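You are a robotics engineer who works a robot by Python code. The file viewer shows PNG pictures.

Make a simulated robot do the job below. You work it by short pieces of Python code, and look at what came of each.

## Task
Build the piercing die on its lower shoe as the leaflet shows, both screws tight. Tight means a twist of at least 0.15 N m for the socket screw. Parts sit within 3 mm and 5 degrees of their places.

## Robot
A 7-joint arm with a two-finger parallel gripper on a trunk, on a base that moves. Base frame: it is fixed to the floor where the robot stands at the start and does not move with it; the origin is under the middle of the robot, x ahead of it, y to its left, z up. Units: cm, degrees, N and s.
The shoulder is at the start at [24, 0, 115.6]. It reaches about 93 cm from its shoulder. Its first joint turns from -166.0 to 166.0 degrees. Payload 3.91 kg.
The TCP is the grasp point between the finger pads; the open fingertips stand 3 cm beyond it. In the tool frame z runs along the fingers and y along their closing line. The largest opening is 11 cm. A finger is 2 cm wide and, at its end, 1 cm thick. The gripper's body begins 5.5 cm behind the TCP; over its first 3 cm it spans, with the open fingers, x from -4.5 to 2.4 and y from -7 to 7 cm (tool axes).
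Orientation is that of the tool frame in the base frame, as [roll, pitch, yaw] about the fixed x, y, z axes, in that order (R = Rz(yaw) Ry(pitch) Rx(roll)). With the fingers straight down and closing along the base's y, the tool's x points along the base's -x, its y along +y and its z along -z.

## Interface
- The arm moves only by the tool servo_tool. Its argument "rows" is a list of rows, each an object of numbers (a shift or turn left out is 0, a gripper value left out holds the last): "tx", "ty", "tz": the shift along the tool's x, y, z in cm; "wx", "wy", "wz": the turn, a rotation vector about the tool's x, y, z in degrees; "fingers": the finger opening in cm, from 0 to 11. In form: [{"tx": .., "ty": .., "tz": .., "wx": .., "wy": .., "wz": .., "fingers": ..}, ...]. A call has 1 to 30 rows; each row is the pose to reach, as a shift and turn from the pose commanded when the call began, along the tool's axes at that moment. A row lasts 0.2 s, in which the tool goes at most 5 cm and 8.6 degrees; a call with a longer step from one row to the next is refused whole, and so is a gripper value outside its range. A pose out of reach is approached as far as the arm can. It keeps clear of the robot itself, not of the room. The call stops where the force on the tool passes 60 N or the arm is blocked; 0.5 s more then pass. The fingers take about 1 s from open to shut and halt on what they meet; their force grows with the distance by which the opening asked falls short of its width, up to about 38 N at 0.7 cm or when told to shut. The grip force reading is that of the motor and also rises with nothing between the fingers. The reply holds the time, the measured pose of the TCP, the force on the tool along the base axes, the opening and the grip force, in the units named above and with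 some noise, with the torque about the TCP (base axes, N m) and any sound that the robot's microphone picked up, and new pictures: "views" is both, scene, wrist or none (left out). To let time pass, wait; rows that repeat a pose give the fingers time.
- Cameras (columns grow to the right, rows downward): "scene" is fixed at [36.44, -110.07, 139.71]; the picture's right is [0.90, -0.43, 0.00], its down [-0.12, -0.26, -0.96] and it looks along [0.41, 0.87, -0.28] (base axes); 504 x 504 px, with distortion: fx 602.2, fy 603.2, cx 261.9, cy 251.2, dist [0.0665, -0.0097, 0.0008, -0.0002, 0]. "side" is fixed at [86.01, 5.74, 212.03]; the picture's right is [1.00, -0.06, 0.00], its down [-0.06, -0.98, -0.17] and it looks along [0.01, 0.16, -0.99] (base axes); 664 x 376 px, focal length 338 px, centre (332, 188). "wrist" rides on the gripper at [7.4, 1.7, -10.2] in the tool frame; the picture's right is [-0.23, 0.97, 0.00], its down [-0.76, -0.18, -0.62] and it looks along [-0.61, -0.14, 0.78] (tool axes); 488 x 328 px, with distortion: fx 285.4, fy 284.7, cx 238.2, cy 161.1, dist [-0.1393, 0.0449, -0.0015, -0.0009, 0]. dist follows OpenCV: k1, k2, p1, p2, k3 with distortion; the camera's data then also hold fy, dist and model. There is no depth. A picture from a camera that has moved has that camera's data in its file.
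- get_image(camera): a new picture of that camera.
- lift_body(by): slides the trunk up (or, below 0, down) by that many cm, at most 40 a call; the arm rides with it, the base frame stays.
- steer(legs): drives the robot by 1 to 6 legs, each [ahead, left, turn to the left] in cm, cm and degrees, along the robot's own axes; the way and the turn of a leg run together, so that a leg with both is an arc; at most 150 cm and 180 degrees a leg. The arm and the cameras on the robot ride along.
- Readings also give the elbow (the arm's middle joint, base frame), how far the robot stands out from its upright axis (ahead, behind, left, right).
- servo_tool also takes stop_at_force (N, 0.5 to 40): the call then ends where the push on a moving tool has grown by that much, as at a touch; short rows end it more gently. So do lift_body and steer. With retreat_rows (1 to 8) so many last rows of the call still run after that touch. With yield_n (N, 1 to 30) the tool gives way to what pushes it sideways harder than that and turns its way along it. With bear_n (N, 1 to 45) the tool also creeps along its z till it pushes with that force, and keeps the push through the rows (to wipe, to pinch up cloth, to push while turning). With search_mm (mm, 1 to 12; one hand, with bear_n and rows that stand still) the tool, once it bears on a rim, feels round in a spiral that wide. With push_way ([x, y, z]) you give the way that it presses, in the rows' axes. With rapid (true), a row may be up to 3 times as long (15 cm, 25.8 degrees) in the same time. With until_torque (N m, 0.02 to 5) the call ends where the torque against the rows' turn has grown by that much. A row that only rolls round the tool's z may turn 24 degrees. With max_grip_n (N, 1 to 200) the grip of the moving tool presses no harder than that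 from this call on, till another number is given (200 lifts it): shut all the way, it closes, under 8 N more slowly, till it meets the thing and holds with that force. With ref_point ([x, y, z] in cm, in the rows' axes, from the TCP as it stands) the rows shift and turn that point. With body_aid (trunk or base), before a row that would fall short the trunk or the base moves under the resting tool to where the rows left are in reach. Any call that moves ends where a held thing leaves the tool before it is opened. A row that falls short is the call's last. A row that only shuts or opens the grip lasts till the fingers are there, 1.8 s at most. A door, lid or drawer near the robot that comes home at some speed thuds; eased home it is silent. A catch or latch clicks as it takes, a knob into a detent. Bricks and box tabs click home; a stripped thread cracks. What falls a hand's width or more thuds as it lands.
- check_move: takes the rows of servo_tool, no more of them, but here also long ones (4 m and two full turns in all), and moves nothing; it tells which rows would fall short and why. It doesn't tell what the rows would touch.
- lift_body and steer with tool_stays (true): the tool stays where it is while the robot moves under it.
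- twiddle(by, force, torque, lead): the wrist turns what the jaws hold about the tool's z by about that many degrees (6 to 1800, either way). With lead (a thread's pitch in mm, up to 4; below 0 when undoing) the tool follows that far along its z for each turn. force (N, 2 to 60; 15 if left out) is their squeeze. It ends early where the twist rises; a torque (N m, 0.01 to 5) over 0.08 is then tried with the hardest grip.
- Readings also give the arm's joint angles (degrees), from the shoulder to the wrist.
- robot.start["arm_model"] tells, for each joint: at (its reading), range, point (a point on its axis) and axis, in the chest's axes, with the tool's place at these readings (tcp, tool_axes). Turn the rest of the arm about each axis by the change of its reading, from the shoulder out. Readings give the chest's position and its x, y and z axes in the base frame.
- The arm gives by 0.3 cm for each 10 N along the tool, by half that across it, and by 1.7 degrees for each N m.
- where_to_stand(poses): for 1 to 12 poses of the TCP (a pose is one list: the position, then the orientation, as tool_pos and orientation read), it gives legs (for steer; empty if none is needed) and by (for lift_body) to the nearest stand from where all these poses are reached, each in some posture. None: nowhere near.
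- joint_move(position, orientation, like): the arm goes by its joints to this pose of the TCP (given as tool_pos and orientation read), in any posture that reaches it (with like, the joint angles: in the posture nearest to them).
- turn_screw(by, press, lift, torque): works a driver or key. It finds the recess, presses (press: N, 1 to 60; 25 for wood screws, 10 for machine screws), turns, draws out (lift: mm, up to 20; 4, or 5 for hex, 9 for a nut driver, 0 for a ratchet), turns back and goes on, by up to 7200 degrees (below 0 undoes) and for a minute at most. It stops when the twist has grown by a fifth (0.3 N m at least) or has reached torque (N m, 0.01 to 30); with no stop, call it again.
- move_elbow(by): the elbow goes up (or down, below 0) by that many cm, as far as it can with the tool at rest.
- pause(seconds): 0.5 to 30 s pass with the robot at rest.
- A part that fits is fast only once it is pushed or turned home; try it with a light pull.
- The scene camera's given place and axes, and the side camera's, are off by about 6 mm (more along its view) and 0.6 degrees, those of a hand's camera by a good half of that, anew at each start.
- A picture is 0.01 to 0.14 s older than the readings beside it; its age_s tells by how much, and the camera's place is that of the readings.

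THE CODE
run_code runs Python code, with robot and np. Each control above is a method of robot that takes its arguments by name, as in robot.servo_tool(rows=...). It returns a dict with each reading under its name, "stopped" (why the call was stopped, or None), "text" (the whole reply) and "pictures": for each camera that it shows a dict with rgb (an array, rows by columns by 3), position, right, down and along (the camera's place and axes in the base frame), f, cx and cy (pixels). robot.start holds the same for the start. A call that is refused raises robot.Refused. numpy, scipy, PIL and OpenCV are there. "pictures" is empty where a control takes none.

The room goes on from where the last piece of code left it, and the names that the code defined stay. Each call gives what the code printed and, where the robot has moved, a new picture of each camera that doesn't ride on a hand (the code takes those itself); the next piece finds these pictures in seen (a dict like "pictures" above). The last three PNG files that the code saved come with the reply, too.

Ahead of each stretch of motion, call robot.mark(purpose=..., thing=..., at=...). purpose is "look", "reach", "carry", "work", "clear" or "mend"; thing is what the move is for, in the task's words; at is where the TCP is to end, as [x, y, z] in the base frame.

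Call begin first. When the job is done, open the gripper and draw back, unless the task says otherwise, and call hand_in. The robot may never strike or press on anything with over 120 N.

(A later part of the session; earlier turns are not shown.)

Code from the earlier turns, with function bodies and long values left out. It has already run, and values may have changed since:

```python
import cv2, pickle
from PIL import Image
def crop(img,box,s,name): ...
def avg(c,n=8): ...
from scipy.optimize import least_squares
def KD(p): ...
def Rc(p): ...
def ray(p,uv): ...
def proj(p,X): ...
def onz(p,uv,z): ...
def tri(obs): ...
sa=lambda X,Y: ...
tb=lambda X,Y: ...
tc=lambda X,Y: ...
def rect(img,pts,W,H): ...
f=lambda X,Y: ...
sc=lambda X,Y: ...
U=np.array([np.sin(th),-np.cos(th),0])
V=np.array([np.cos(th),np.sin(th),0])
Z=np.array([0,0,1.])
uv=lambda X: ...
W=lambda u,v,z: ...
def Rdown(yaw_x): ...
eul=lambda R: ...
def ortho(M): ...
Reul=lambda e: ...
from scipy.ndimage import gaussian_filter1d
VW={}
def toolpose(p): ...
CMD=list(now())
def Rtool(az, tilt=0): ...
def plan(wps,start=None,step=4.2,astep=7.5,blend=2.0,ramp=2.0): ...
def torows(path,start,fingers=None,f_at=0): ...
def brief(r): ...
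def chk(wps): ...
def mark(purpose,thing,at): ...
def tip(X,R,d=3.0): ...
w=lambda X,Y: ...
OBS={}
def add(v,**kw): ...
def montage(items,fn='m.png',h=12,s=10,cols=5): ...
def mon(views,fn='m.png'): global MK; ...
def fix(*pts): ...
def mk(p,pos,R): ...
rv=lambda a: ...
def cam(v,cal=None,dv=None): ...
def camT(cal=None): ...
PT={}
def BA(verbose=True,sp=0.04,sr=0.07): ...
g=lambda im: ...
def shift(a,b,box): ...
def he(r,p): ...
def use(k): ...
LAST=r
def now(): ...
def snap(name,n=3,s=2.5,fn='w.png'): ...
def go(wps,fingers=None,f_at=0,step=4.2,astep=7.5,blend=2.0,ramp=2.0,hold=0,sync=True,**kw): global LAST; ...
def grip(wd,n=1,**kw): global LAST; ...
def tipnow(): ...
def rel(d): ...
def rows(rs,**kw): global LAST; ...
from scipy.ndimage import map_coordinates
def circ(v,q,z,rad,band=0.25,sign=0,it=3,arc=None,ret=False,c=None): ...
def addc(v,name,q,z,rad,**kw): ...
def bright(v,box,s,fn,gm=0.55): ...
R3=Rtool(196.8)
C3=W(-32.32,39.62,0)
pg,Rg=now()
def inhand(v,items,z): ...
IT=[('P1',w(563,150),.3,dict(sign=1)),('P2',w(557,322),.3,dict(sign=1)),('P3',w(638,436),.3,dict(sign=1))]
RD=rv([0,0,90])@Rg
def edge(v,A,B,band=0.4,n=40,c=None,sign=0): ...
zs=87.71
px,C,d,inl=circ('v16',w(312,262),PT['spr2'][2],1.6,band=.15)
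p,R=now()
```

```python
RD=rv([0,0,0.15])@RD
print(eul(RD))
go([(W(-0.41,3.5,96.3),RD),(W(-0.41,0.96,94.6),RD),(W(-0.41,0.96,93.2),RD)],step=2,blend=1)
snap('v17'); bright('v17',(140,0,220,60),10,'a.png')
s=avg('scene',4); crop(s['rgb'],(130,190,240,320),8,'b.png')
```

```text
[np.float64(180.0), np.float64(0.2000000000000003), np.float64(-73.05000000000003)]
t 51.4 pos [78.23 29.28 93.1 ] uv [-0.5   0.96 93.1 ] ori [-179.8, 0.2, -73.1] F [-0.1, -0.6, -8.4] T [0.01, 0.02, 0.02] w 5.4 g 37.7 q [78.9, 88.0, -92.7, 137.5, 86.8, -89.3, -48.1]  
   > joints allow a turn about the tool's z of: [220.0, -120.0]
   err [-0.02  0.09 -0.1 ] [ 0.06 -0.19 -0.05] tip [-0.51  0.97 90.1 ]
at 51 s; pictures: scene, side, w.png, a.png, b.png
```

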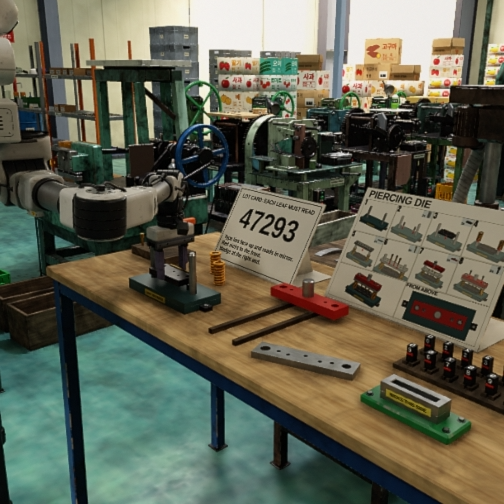

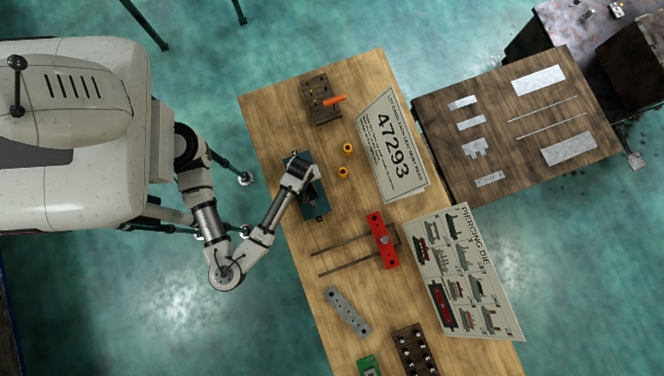

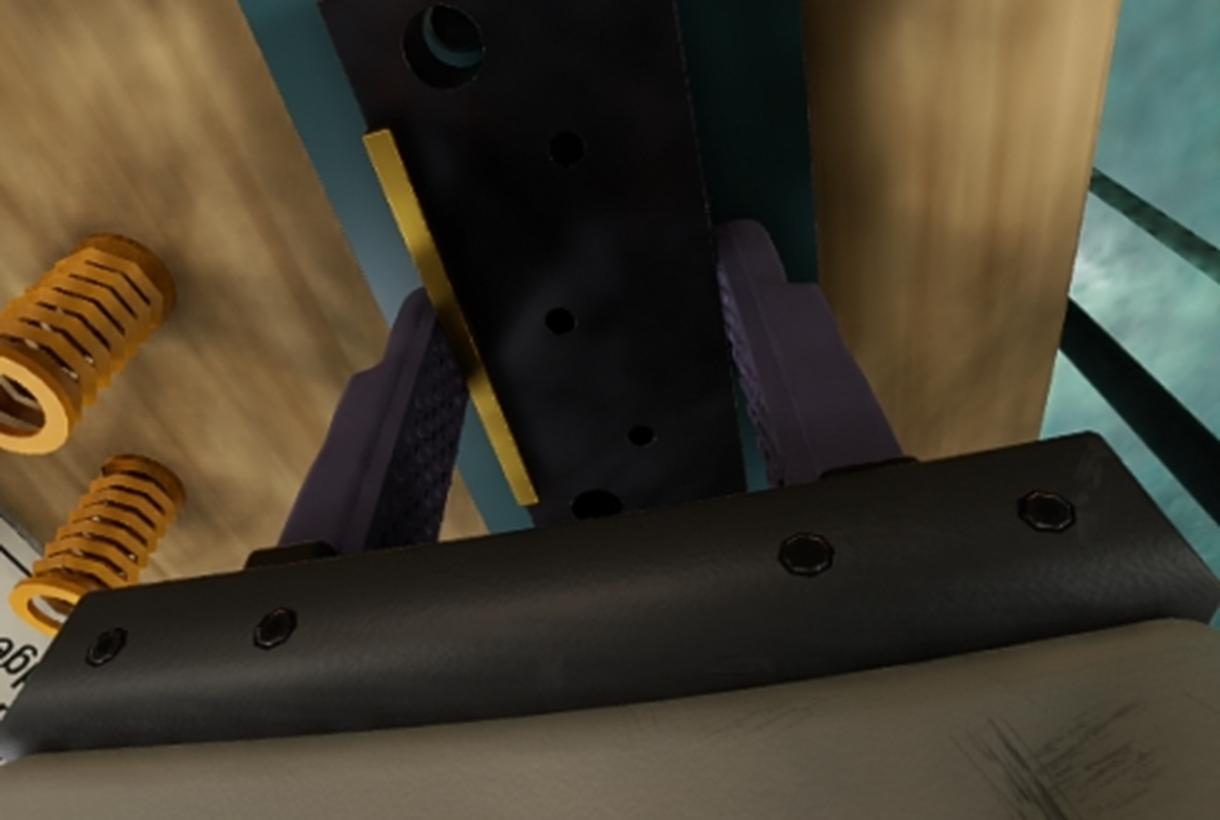

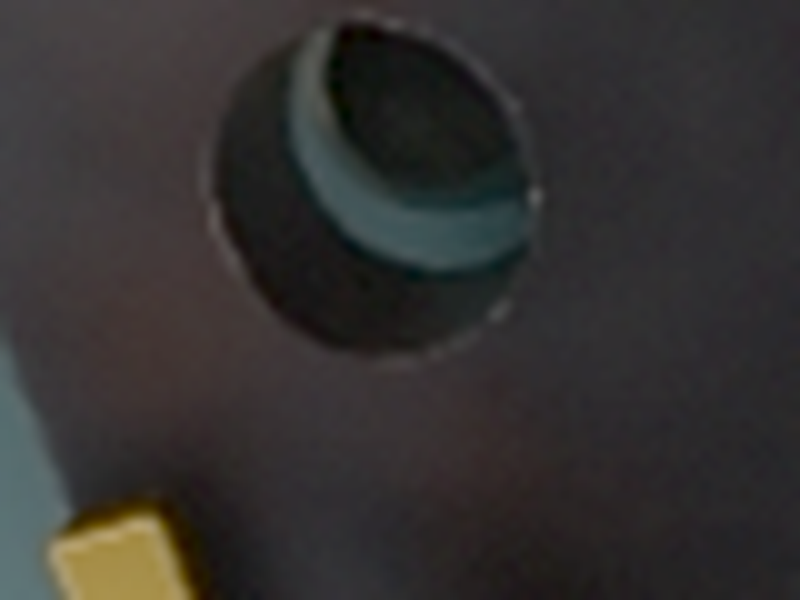

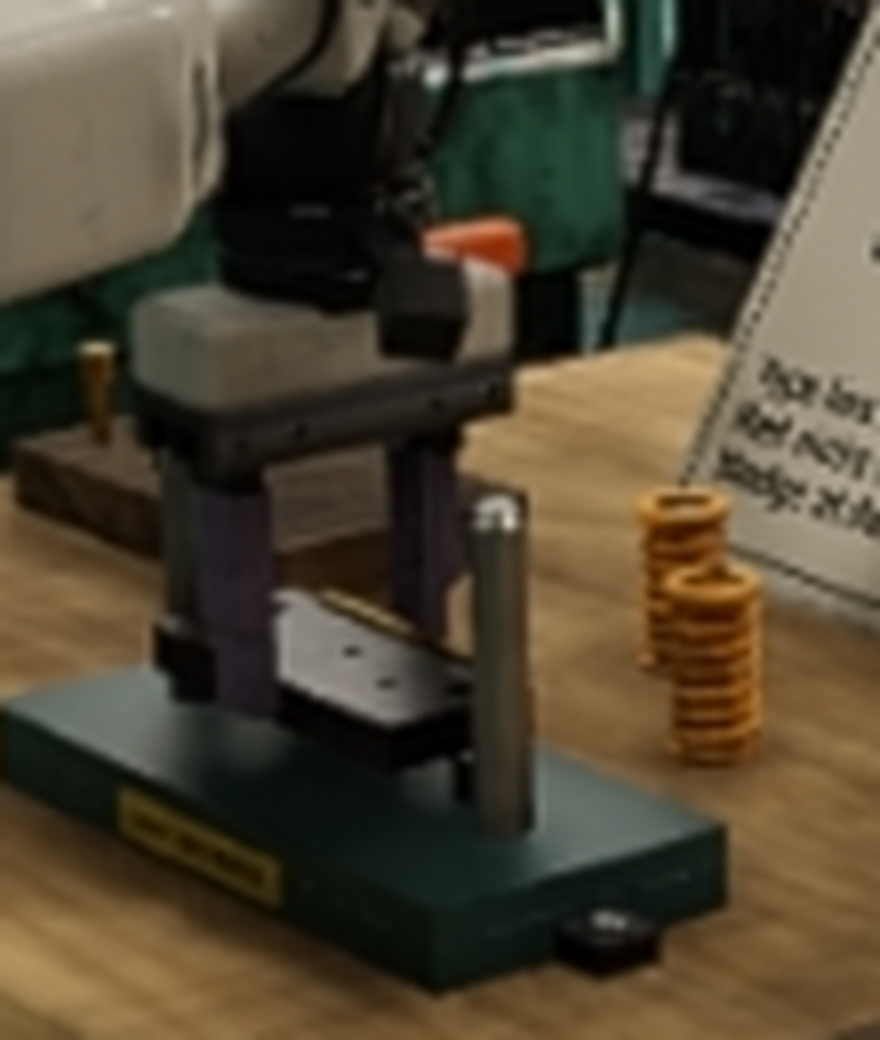

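```python
def ring(C,r,n=48):
    a=np.linspace(0,2*np.pi,n); return np.array(C)+r*(np.outer(np.cos(a),U)+np.outer(np.sin(a),V))
def overlay(v,curves,box,s,fn='a.png',gm=0.6,c=None):
    c=c or cam(v); p=VW[v] if isinstance(v,str) else v
    im=Image.fromarray((255*(p['rgb']/255.)**gm).astype(np.uint8)).crop(box); im=np.array(im.resize((int(im.width*s),int(im.height*s)),Image.BICUBIC))
    cols=[(255,0,0),(0,255,0),(0,120,255),(255,0,255),(255,255,0),(0,255,255)]
    for i,X in enumerate(curves):
        for q in (proj(c,X)+.5-box[:2])*s: cv2.circle(im,(int(q[0]),int(q[1])),2,cols[i%6],-1)
    Image.fromarray(im).save(fn)
p,R=now(); Ht=p+R@np.array([5.58,-1.01,1.86]); print(uv(Ht))
Hd=Ht.copy(); Hd[2]=89.3
overlay('v17',[ring(Ht,.63),ring(Ht-1.5*Z,.63),ring(Hd,.45),ring(Hd-.25*Z,.54)],(140,0,220,60),10)
edge('v17',W(-1,-4.45,zs),W(4,-4.5,zs)); edge('v17',W(-2,6.45,zs),W(3,6.4,zs));
```

```text
[ 5.08  1.94 91.22]
v17 edge [-1.   -4.39 87.71] [ 4.   -4.43 87.71] ang -0.48 inl 1.00 n 37
v17 edge [-2.    6.57 87.71] [ 3.    6.54 87.71] ang -0.40 inl 0.80 n 40
at 51 s; pictures: a.png
```

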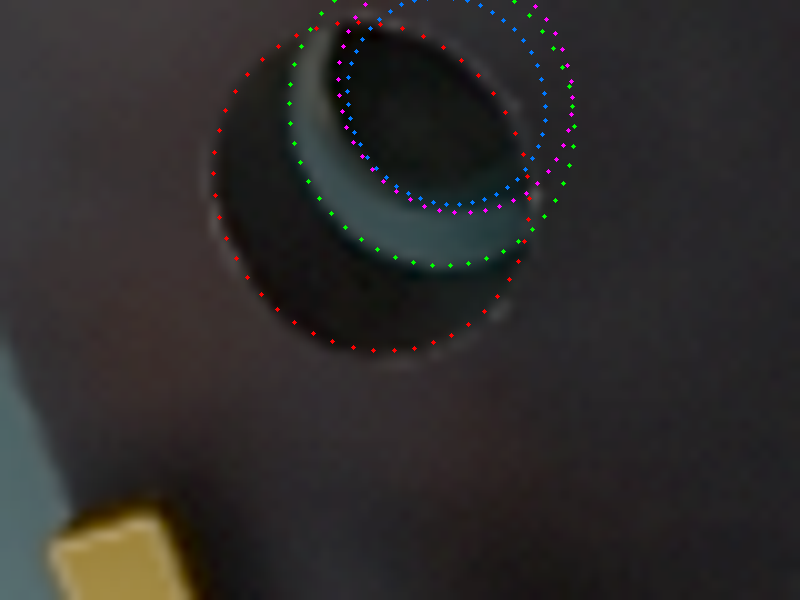

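```python
p,R=now(); q=p+0.1*V+0.05*U
go([(q-0.25*Z,R),(q-2.7*Z,R)],step=0.25,blend=0.01,ramp=0,stop_at_force=14)
snap('v18')
```

```text
t 54.2 pos [78.35 29.16 91.18] uv [-0.35  1.04 91.18] ori [-179.8, 0.2, -73.1] F [-0.7, -0.8, -4.6] T [0.12, 0.12, 0.03] w 5.4 g 38.2 q [78.7, 86.5, -95.7, 136.8, 83.6, -88.4, -48.4] STOP stopped in row 11: the force on the tool changed by as much as was asked; the commanded pose now lies on the row's line, as far along as the tool got
   > joints allow a turn about the tool's z of: [220.0, -120.0]
   > stopped in row 11: the force on the tool changed by as much as was asked; the commanded pose now lies on the row's line, as far along as the tool got
   err [ 0.01 -0.1   0.78] [-0.  0. -0.] tip [-0.36  1.05 88.18]
at 54 s; pictures: scene, side, w.png
```

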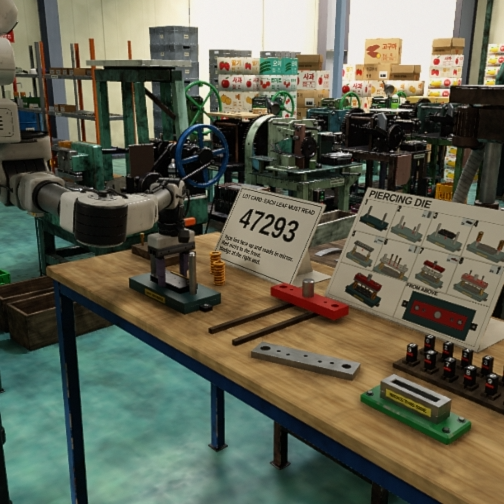

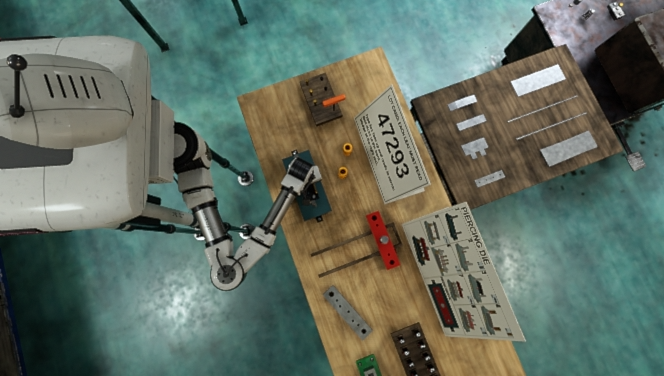

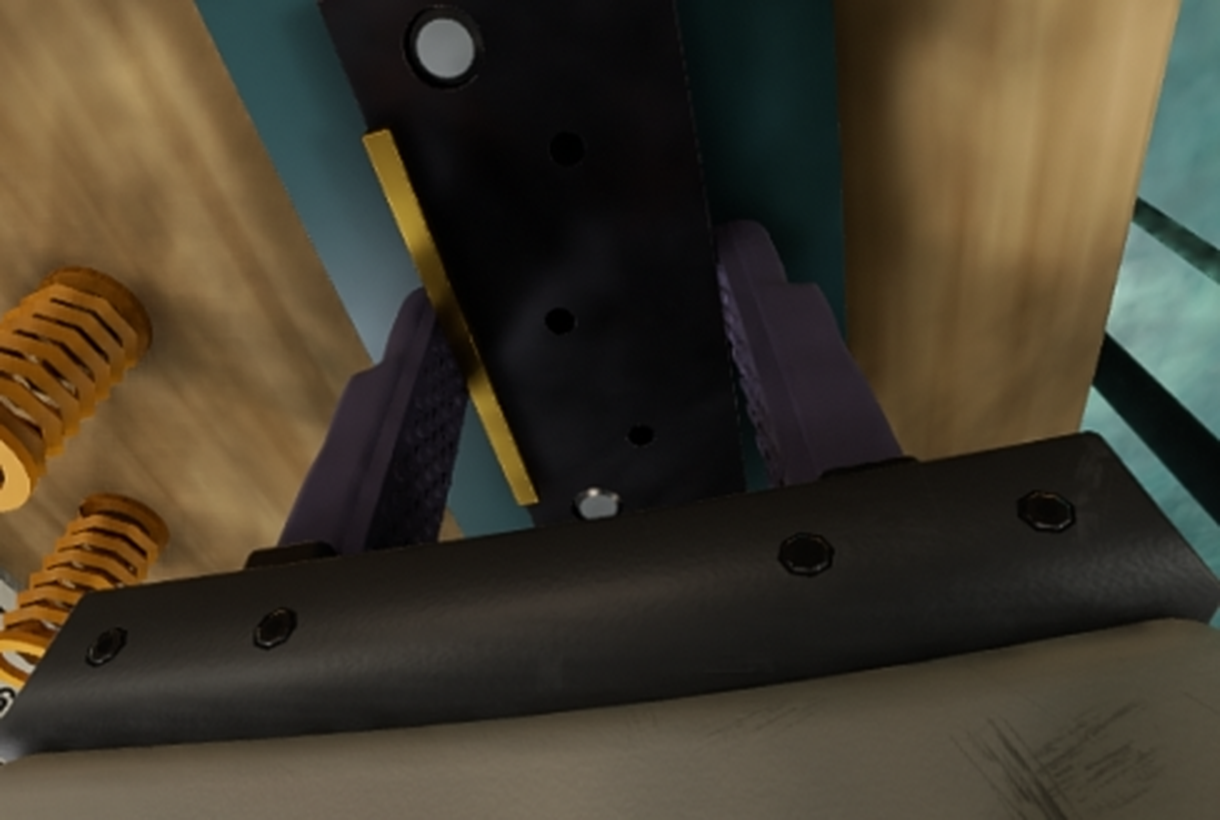

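```python
mark('clear','die plate',now()[0]+5*Z)
a=rel(-0.12*Z); rows([a,dict(a,fingers=6.8)])
RS=Rtool(287); t=tipnow(); s2=PT['spr2'].copy()
mark('reach','spring',s2+1*Z)
go([tip(t+3.5*Z,RS),tip(W(0,5,94.5),RS),tip(s2+3*Z,RS)],blend=3,step=3.5)
snap('v19')
for n in ['spr2','spr1']:
    q=proj(cam('v19'),PT[n])[0]
    for rad in (1.62,1.08):
        px,C,d,inl=circ('v19',q,90.87,rad,band=.25 if rad>1.5 else .12); q=px; print(n,uv(C),d,inl)
```

```text
t 54.9 pos [78.34 29.08 91.07] uv [-0.28  1.01 91.07] ori [-179.8, 0.2, -73.1] F [0.0, -0.5, -0.5] T [0.01, -0.02, 0.02] w 6.8 g 0.1 q [78.9, 86.4, -95.9, 136.8, 83.4, -88.4, -48.6]  
   > joints allow a turn about the tool's z of: [220.0, -120.0]
   tip [-0.29  1.02 88.07]
t 57.1 pos [92.19 32.37 96.63] uv [ 0.7  15.21 96.63] ori [179.9, -0.1, -73.1] F [0.2, -0.1, -0.9] T [0.02, 0.04, 0.0] w 6.8 g 0.0 q [58.7, 91.0, -87.9, 111.5, 91.8, -91.8, -53.9]  
   > joints allow a turn about the tool's z of: [220.0, -110.0]
   err [-0.01  0.02 -0.24] [-0.12  0.07 -0.1 ] tip [ 0.7  15.21 93.63]
spr2 [ 0.63 15.24 90.87] 3.2513786696163876 0.95
spr2 [ 0.63 15.24 90.87] 2.1077941712493895 1.0
spr1 [-7.23 20.19 90.87] 3.2784015894195204 0.8833333333333333
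spr1 [-7.22 20.2  90.87] 2.1092338377487367 1.0
at 57 s; pictures: scene, side, w.png
```

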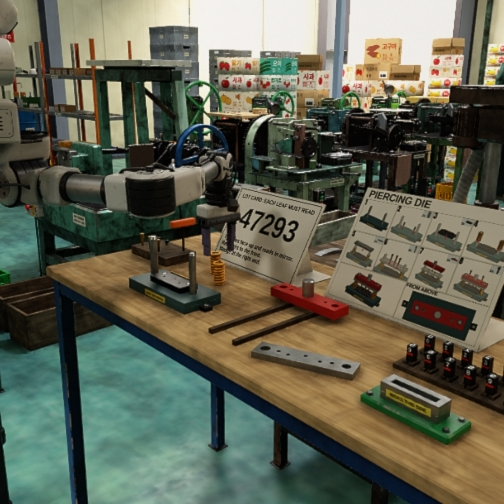

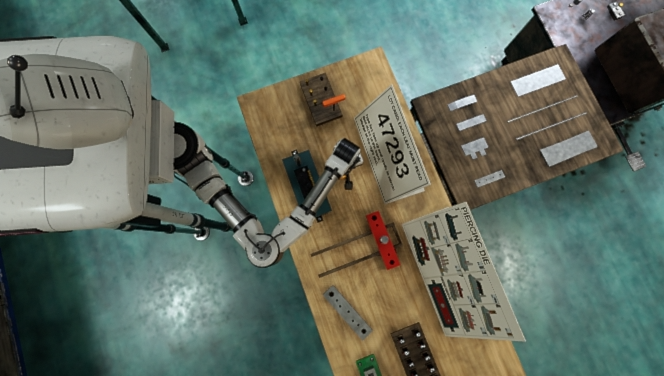

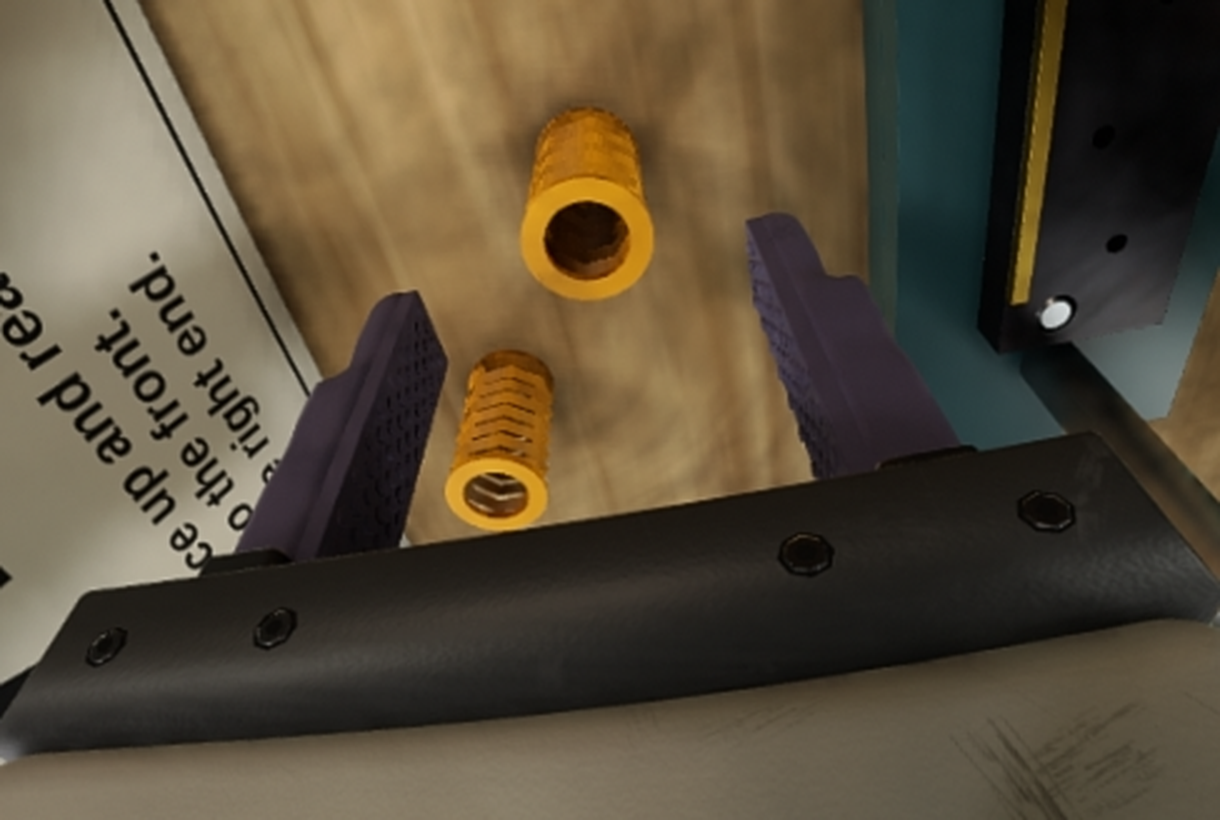

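```python
s2=W(0.63,15.24,90.87)
go([tip(s2-2.0*Z,RS)],step=2,fingers=4.8)
grip(0,max_grip_n=22); snap('v20',fn='a.png'); p,RG=now()
px,C,d,inl=circ('v20',proj(cam('v20'),s2)[0],90.87,1.055,band=.25); print(uv(C),d,inl); top_t=RG.T@(C-p); bot_t=top_t+RG.T@(-5.95*Z); print(top_t,px)
```

```text
t 58.5 pos [92.11 32.54 91.88] uv [ 0.51 15.19 91.88] ori [179.9, -0.1, -73.1] F [-0.9, 0.5, -0.3] T [-0.01, -0.02, 0.01] w 4.81 g 0.1 q [58.6, 87.1, -92.3, 111.4, 86.5, -89.1, -53.8]  
   > joints allow a turn about the tool's z of: [230.0, -110.0]
   err [-0.09  0.1   0.01] [-0.12  0.07 -0.1 ] tip [ 0.52 15.18 88.88]
t 60.7 pos [92.11 32.56 91.88] uv [ 0.49 15.19 91.88] ori [179.8, -0.1, -73.1] F [0.2, 0.3, 0.3] T [-0.02, 0.0, -0.01] w 3.06 g 22.8 q [58.6, 87.1, -92.3, 111.4, 86.5, -89.2, -53.8]  
   > mean force: [-0.09, 0.15, -0.03]
   > joints allow a turn about the tool's z of: [230.0, -110.0]
[ 0.58 15.18 90.87] 2.123596976130367 0.9
[0.08 0.01 1.01] [233.91 137.14]
at 61 s; pictures: scene, side, a.png
```

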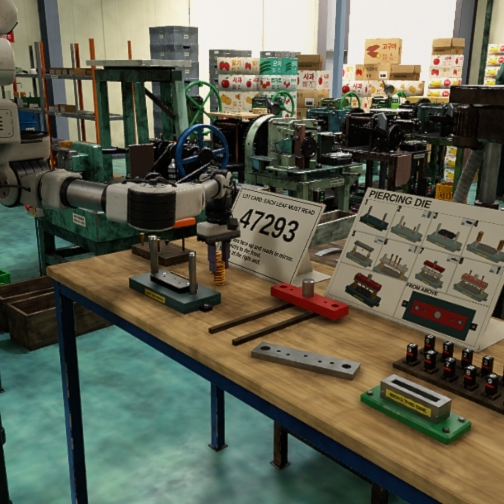

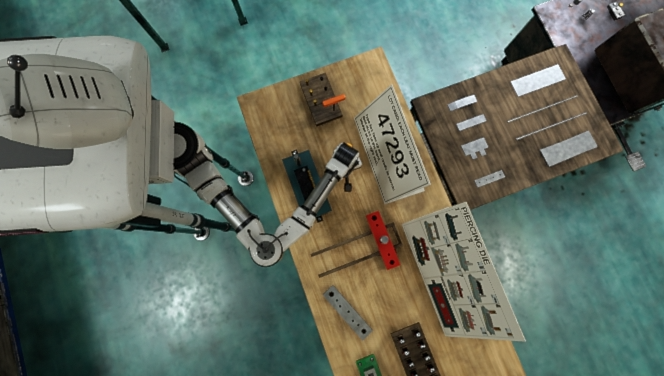

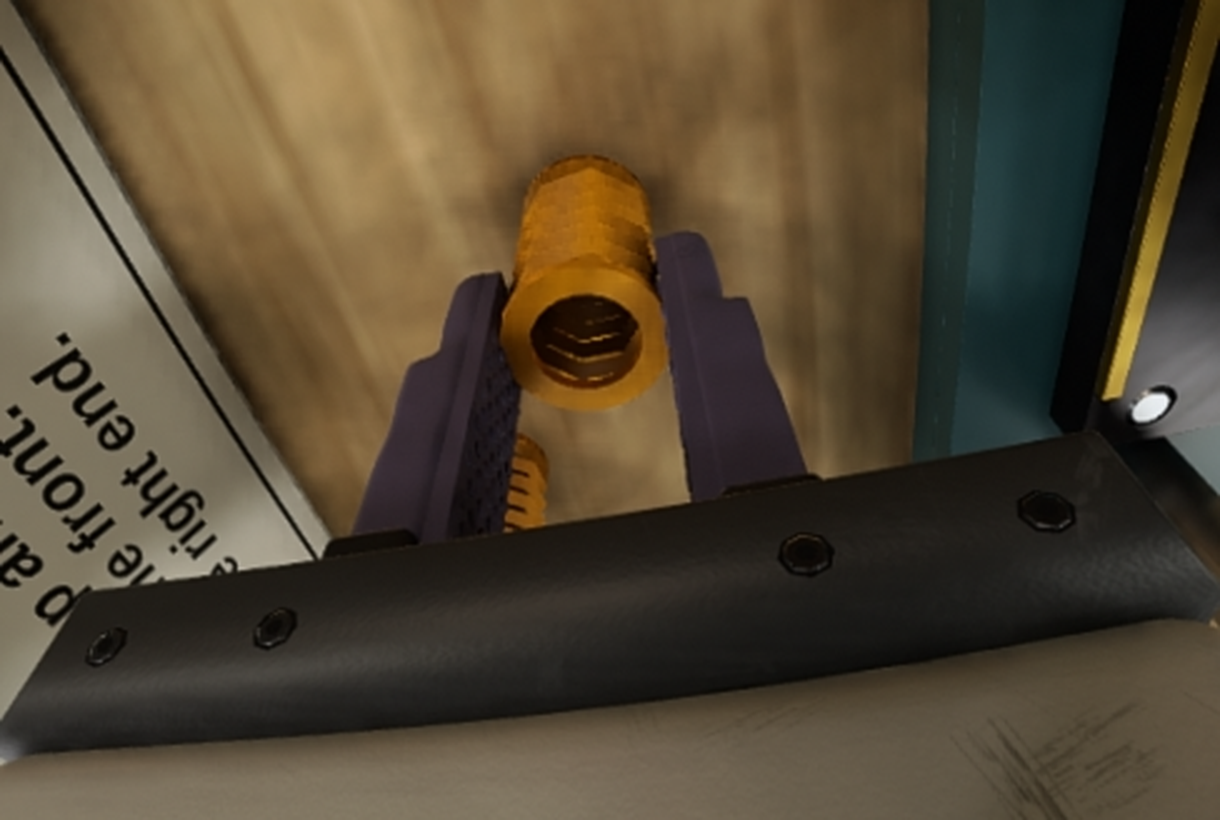

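```python
PR=PT['postRtop'].copy(); PL=PT['postLtop'].copy()
mark('carry','spring',W(8.3,0.93,94.7))
B=lambda X:(np.array(X)-RG@bot_t,RG)
go([B(W(0.6,15.2,89)),B(W(5,8,99.8)),B(W(7.6,2.5,100.2)),B(PR+1.0*Z)],blend=3,step=3.8)
snap('v21')
```

```text
t 62.9 pos [ 80.88  20.75 106.04] uv [  8.43   0.96 106.04] ori [179.9, -0.1, -73.1] F [-0.2, 0.5, -0.5] T [0.01, 0.0, 0.03] w 3.06 g 22.5 q [85.6, 97.5, -75.4, 125.6, 104.7, -97.5, -64.9]  
   > joints allow a turn about the tool's z of: [120.0, -110.0]
   err [ 0.07 -0.17  0.04] [ 0.03 -0.1   0.  ] tip [  8.43   0.95 103.04]
at 63 s; pictures: scene, side, w.png
```

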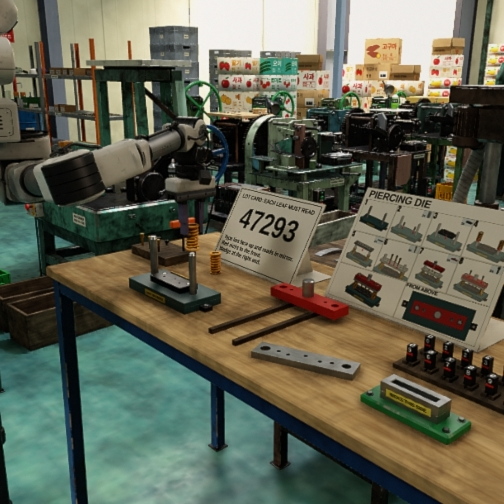

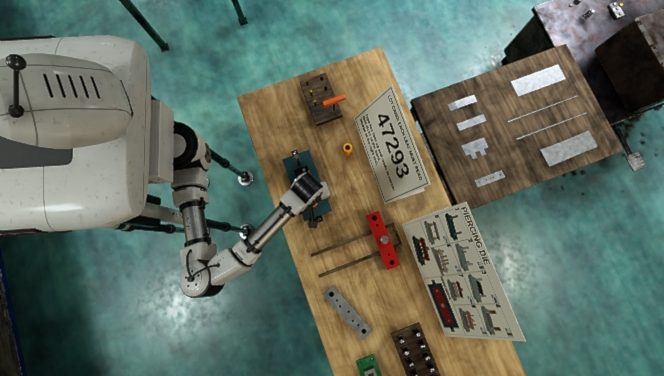

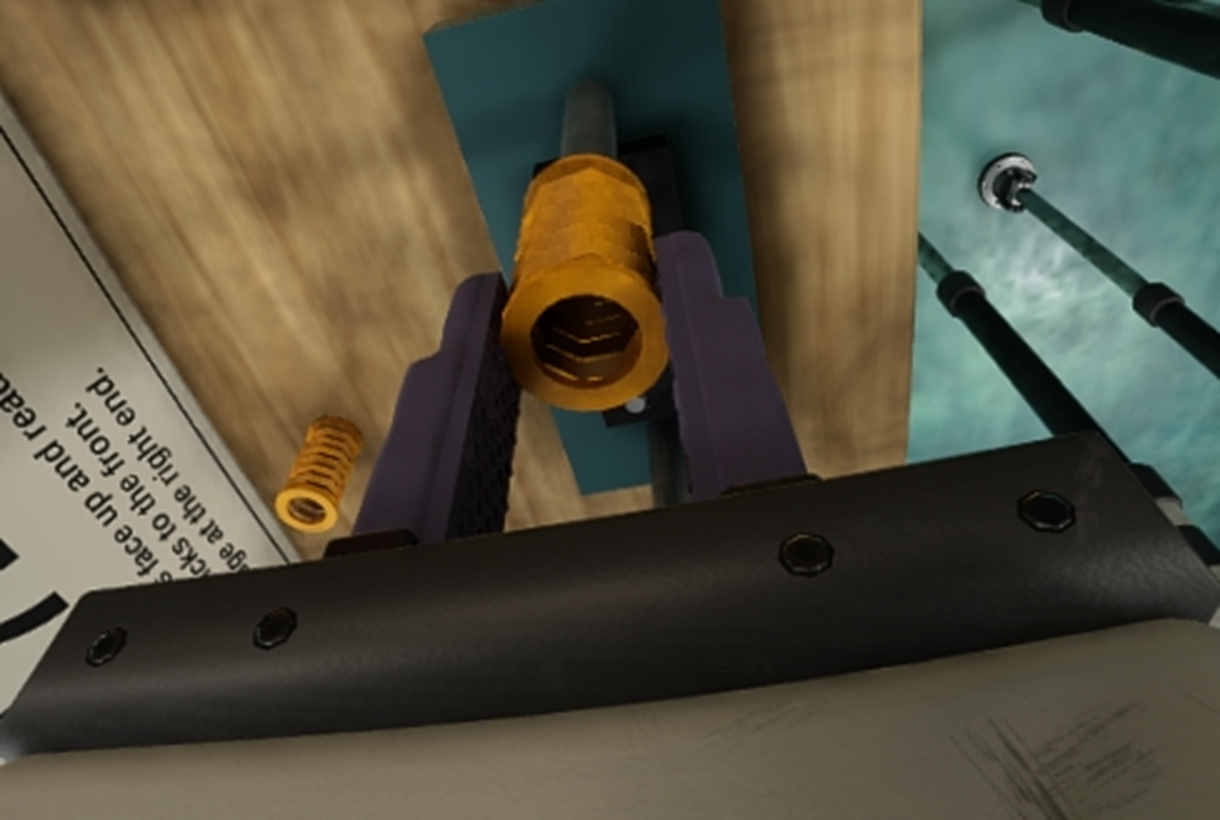

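```python
edge('v21',W(3,-4.47,zs),W(11,-4.52,zs)); edge('v21',W(3,6.44,zs),W(11,6.39,zs)); edge('v21',W(12.35,3,zs),W(12.37,6,zs)); edge('v21',W(-12.54,3,zs),W(-12.52,6,zs))
edge('v5',W(12.35,3,zs),W(12.37,6,zs))
px,C,d,inl=circ('v21',w(635,406),89.25,.45,band=.2,sign=-1); print(uv(C),d,inl)
p,R=now(); print(uv(p+R@bot_t),uv(PR))
```

```text
v21 edge [ 3.   -4.48 87.71] [11.   -4.52 87.71] ang -0.29 inl 0.92 n 38
v21 edge [ 3.    6.49 87.71] [11.    6.43 87.71] ang -0.45 inl 1.00 n 40
v21 edge [12.36  3.   87.71] [12.32  6.   87.71] ang 90.77 inl 0.65 n 31
v21 edge [-12.59   3.    87.71] [-12.54   6.    87.71] ang 89.01 inl 1.00 n 40
v5 edge [12.27  3.   87.71] [12.33  6.   87.71] ang 88.87 inl 0.97 n 40
[-5.57  2.11 89.25] 0.951249320940209 1.0
[ 8.51  0.96 99.08] [ 8.33  0.93 98.04]
at 63 s; pictures: none, as the robot has not moved
```

```python
T=PR+0.02*U
go([B(T+0.2*Z),B(T-9.2*Z)],step=1.0,blend=0.3,ramp=1,stop_at_force=8)
if not LAST['stopped']:
    go([B(T-10.9*Z)],step=0.25,blend=0.01,ramp=0,stop_at_force=6,sync=False)
p,R=now(); print(uv(p+R@bot_t)); snap('v22')
```

```text
t 67.4 pos [80.85 20.92 95.76] uv [ 8.26  0.98 95.76] ori [179.8, -0.1, -73.1] F [0.1, 0.6, -0.8] T [-0.03, -0.01, 0.01] w 3.06 g 22.8 q [86.0, 90.8, -88.9, 128.6, 91.4, -90.6, -64.0]  
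   > joints allow a turn about the tool's z of: [230.0, -100.0]
   err [ 0.04  0.02 -0.04] [0. 0. 0.] tip [ 8.26  0.97 92.76]
t 69.3 pos [80.73 21.01 94.89] uv [ 8.13  0.89 94.89] ori [179.9, -0.1, -73.1] F [-0.1, -0.4, 1.2] T [-0.03, 0.0, -0.01] w 3.06 g 22.6 q [85.9, 90.0, -90.2, 128.8, 89.9, -90.1, -63.9] STOP stopped in row 7: the force on the tool changed by as much as was asked; the commanded pose now lies on the row's line, as far along as the tool got
   > joints allow a turn about the tool's z of: [230.0, -100.0]
   > stopped in row 7: the force on the tool changed by as much as was asked; the commanded pose now lies on the row's line, as far along as the tool got
   err [-0.08  0.11  0.79] [ 0.03 -0.1   0.  ] tip [ 8.14  0.89 91.89]
[ 8.22  0.89 87.93]
at 69 s; pictures: scene, side, w.png
```

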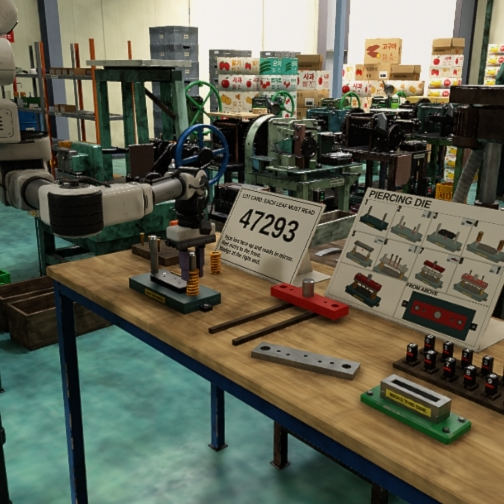

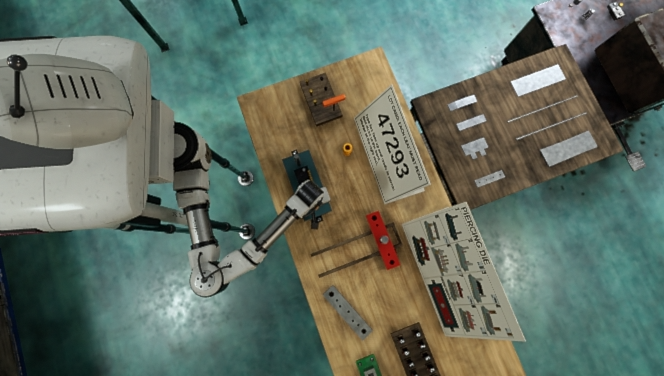

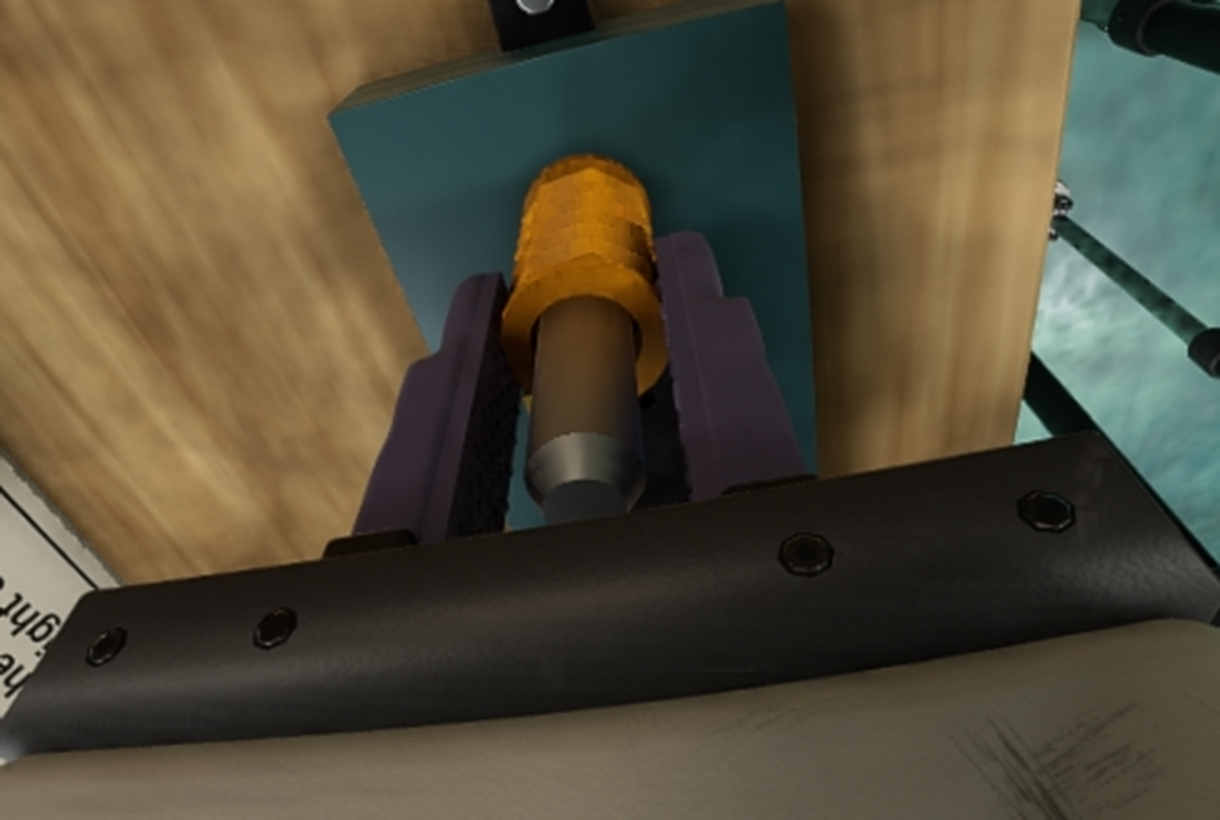

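```python
mark('clear','spring',W(3.5,1,98))
grip(5.2); t=tipnow(); s1=W(-7.17,20.18,90.87)
mark('reach','spring',s1+1*Z)
go([tip(t+2*Z-1*U,RS),tip(W(3.5,1.2,95.5),RS),tip(W(-3,12,96),RS),tip(s1+2.5*Z,RS)],blend=2,step=3.8)
snap('v23')
px,C,d,inl=circ('v23',proj(cam('v23'),s1)[0],90.87,1.62,band=.25); px,C,d,inl=circ('v23',px,90.87,1.055,band=.12); print(uv(C),d,inl)
if np.linalg.norm(C-s1)<0.4 and inl>.8:
    s1=C
    go([tip(s1-2.0*Z,RS)],step=2)
    grip(0); snap('v24',fn='a.png'); p,RG=now()
    px,C,d,inl=circ('v24',proj(cam('v24'),s1)[0],90.87,1.055,band=.25); print(uv(C),d,inl); top_t=RG.T@(C-p); bot_t=top_t+RG.T@(-6.05*Z); print(top_t,px)
```

```text
t 70.3 pos [80.73 21.01 94.89] uv [ 8.13  0.89 94.89] ori [179.9, -0.1, -73.1] F [-0.3, 0.0, -0.2] T [-0.01, 0.0, 0.01] w 5.18 g 0.0 q [85.9, 90.0, -90.2, 128.8, 89.9, -90.1, -63.9]  
   > mean force: [-0.16, 0.1, 0.44]
   > joints allow a turn about the tool's z of: [230.0, -100.0]
t 72.7 pos [94.7  41.39 96.11] uv [-7.17 20.29 96.11] ori [-180.0, 0.2, -72.7] F [0.3, -0.1, 0.9] T [-0.01, 0.02, 0.03] w 5.18 g 0.0 q [45.2, 92.7, -89.5, 105.5, 92.9, -89.6, -46.9]  
   > joints allow a turn about the tool's z of: [220.0, -120.0]
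   err [ 0.11  0.03 -0.26] [0.19 0.06 0.3 ] tip [-7.18 20.29 93.11]
[-7.27 20.16 90.87] 2.1209105575413245 1.0
t 74.0 pos [94.42 41.46 91.88] uv [-7.32 20.04 91.88] ori [-179.8, 0.2, -73.2] F [-0.1, -0.5, 0.0] T [0.02, -0.01, -0.01] w 5.18 g 0.0 q [45.3, 89.2, -93.0, 105.9, 88.5, -87.2, -46.0]  
   > joints allow a turn about the tool's z of: [220.0, -120.0]
   err [-0.12  0.01  0.01] [ 0.25 -0.13 -0.2 ] tip [-7.33 20.05 88.88]
t 75.6 pos [94.42 41.45 91.9 ] uv [-7.31 20.04 91.9 ] ori [-179.8, 0.2, -73.2] F [-0.1, -0.1, 0.8] T [0.01, 0.0, 0.02] w 3.17 g 21.6 q [45.3, 89.2, -92.9, 105.9, 88.5, -87.2, -46.0]  
   > mean force: [-0.04, -0.07, 0.0]
   > joints allow a turn about the tool's z of: [220.0, -120.0]
[-7.32 20.05 90.87] 2.1273399306366874 0.9
[-0.01 -0.01  1.03] [234.05 138.6 ]
at 76 s; pictures: scene, side, w.png, a.png
```

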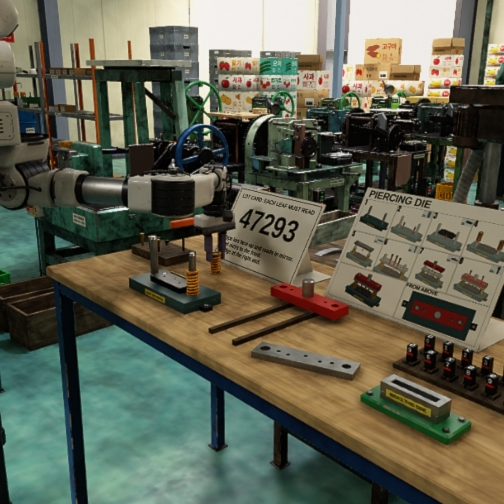

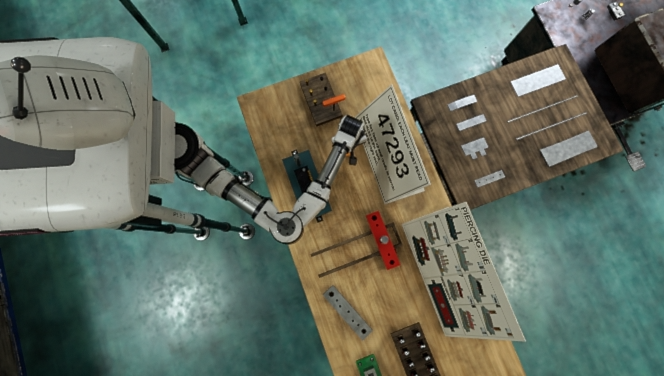

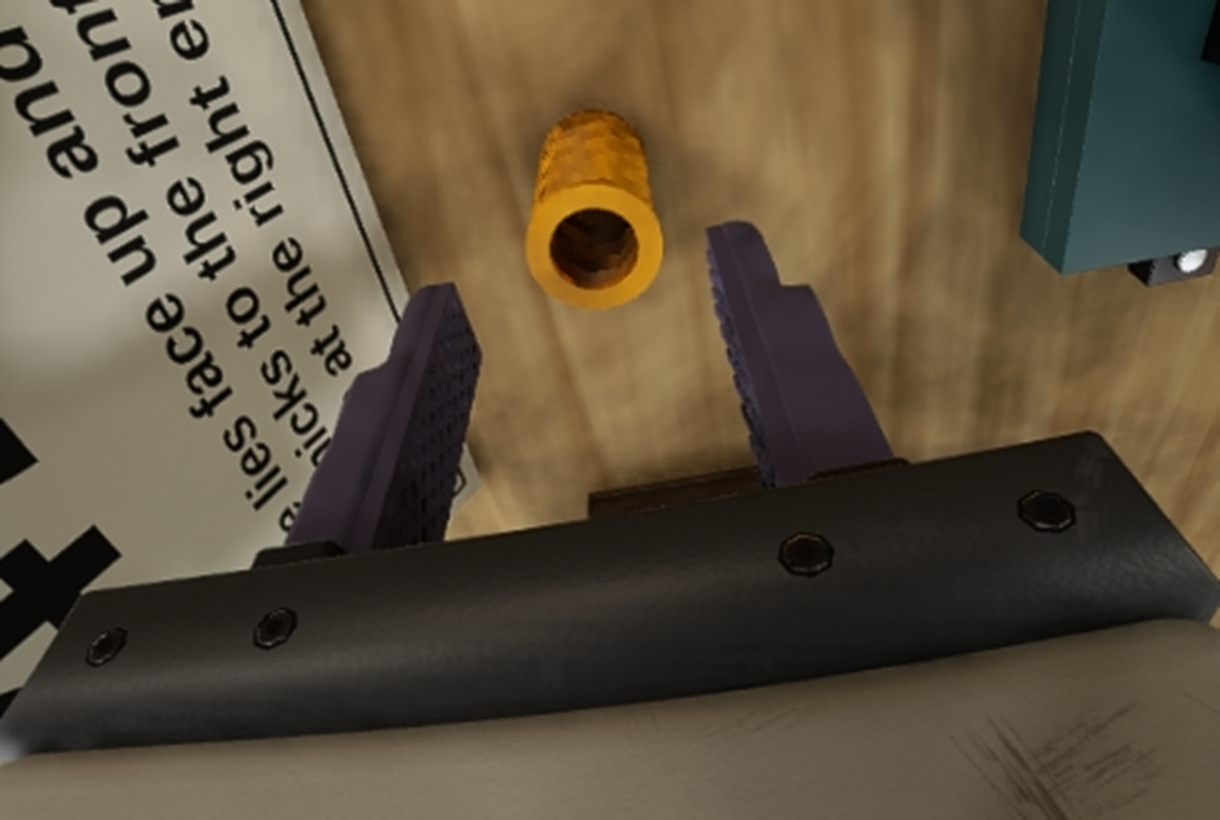

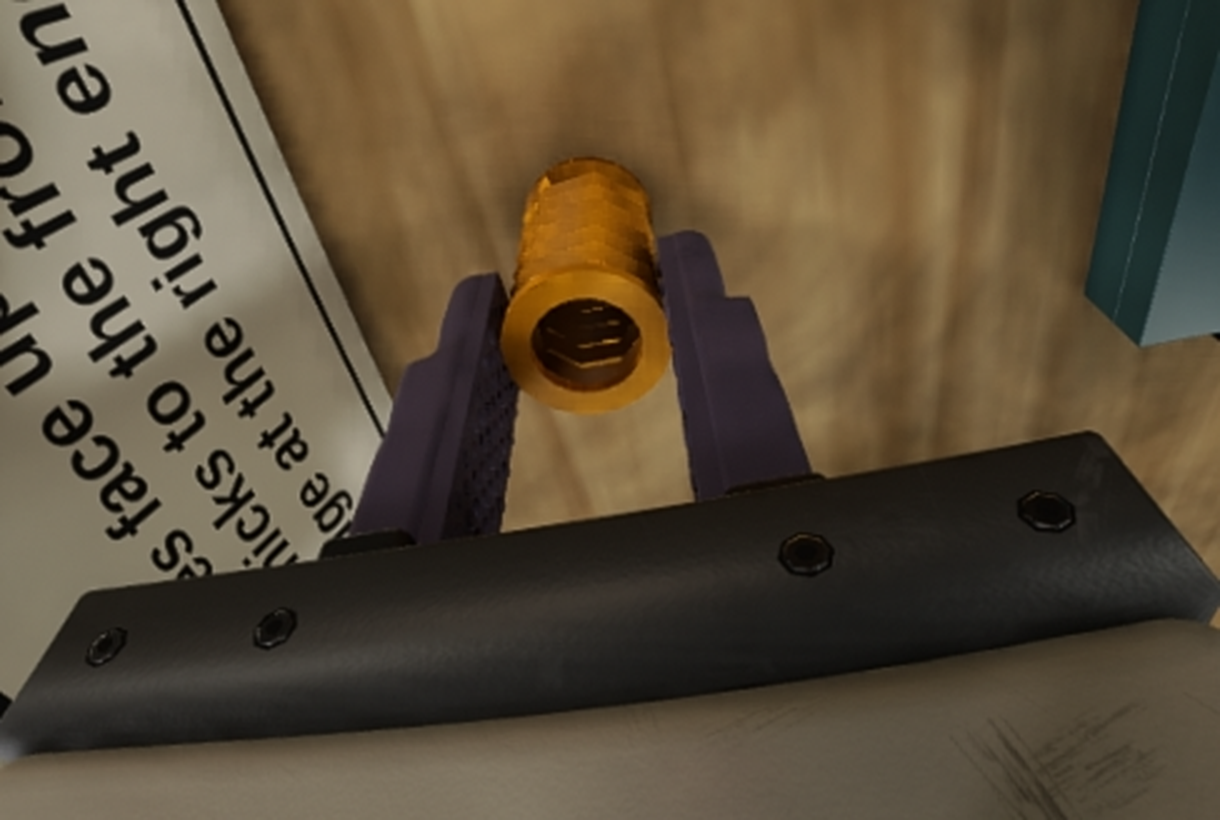

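```python
mark('carry','spring',W(-8.55,1.04,94.8))
CMD[:]=now(); wp=[B(W(-7.3,20,89)),B(W(-8,9,100.3)),B(W(-8.5,3,100.8)),B(PL+1.0*Z)]; chk(wp+[B(PL-11*Z)])
go(wp,blend=3,step=3.8)
snap('v25')
edge('v25',W(-12,-4.38,zs),W(-6,-4.41,zs)); edge('v25',W(-12,6.54,zs),W(-6,6.50,zs)); edge('v25',W(-12.54,4.5,zs),W(-12.52,6.2,zs)); edge('v25',W(-12.59,-4.1,zs),W(-12.58,-2.5,zs))
p,R=now(); print(uv(p+R@bot_t),uv(PL))
```

```text
every row is in reach
t 78.1 pos [ 76.11  37.02 106.84] uv [ -8.52   1.24 106.84] ori [-179.8, 0.2, -73.2] F [-0.4, 0.5, -0.7] T [0.02, -0.01, 0.01] w 3.16 g 21.8 q [66.3, 98.6, -69.0, 137.6, 111.4, -97.2, -32.4]  
   > joints allow a turn about the tool's z of: [110.0, -140.0]
   err [0.2  0.05 0.17] [-0.  0.  0.] tip [ -8.54   1.25 103.84]
v25 edge [-12.    -4.28  87.71] [-6.   -4.34 87.71] ang -0.54 inl 0.97 n 36
v25 edge [-12.     6.66  87.71] [-6.    6.64 87.71] ang -0.19 inl 0.97 n 40
v25 edge [-12.63   4.5   87.71] [-12.66   6.2   87.71] ang 90.76 inl 0.68 n 40
v25 edge [-12.69  -4.1   87.71] [-12.71  -2.5   87.71] ang 90.66 inl 1.00 n 40
[-8.54  1.25 99.76] [-8.55  1.04 98.59]
at 78 s; pictures: scene, side, w.png
```

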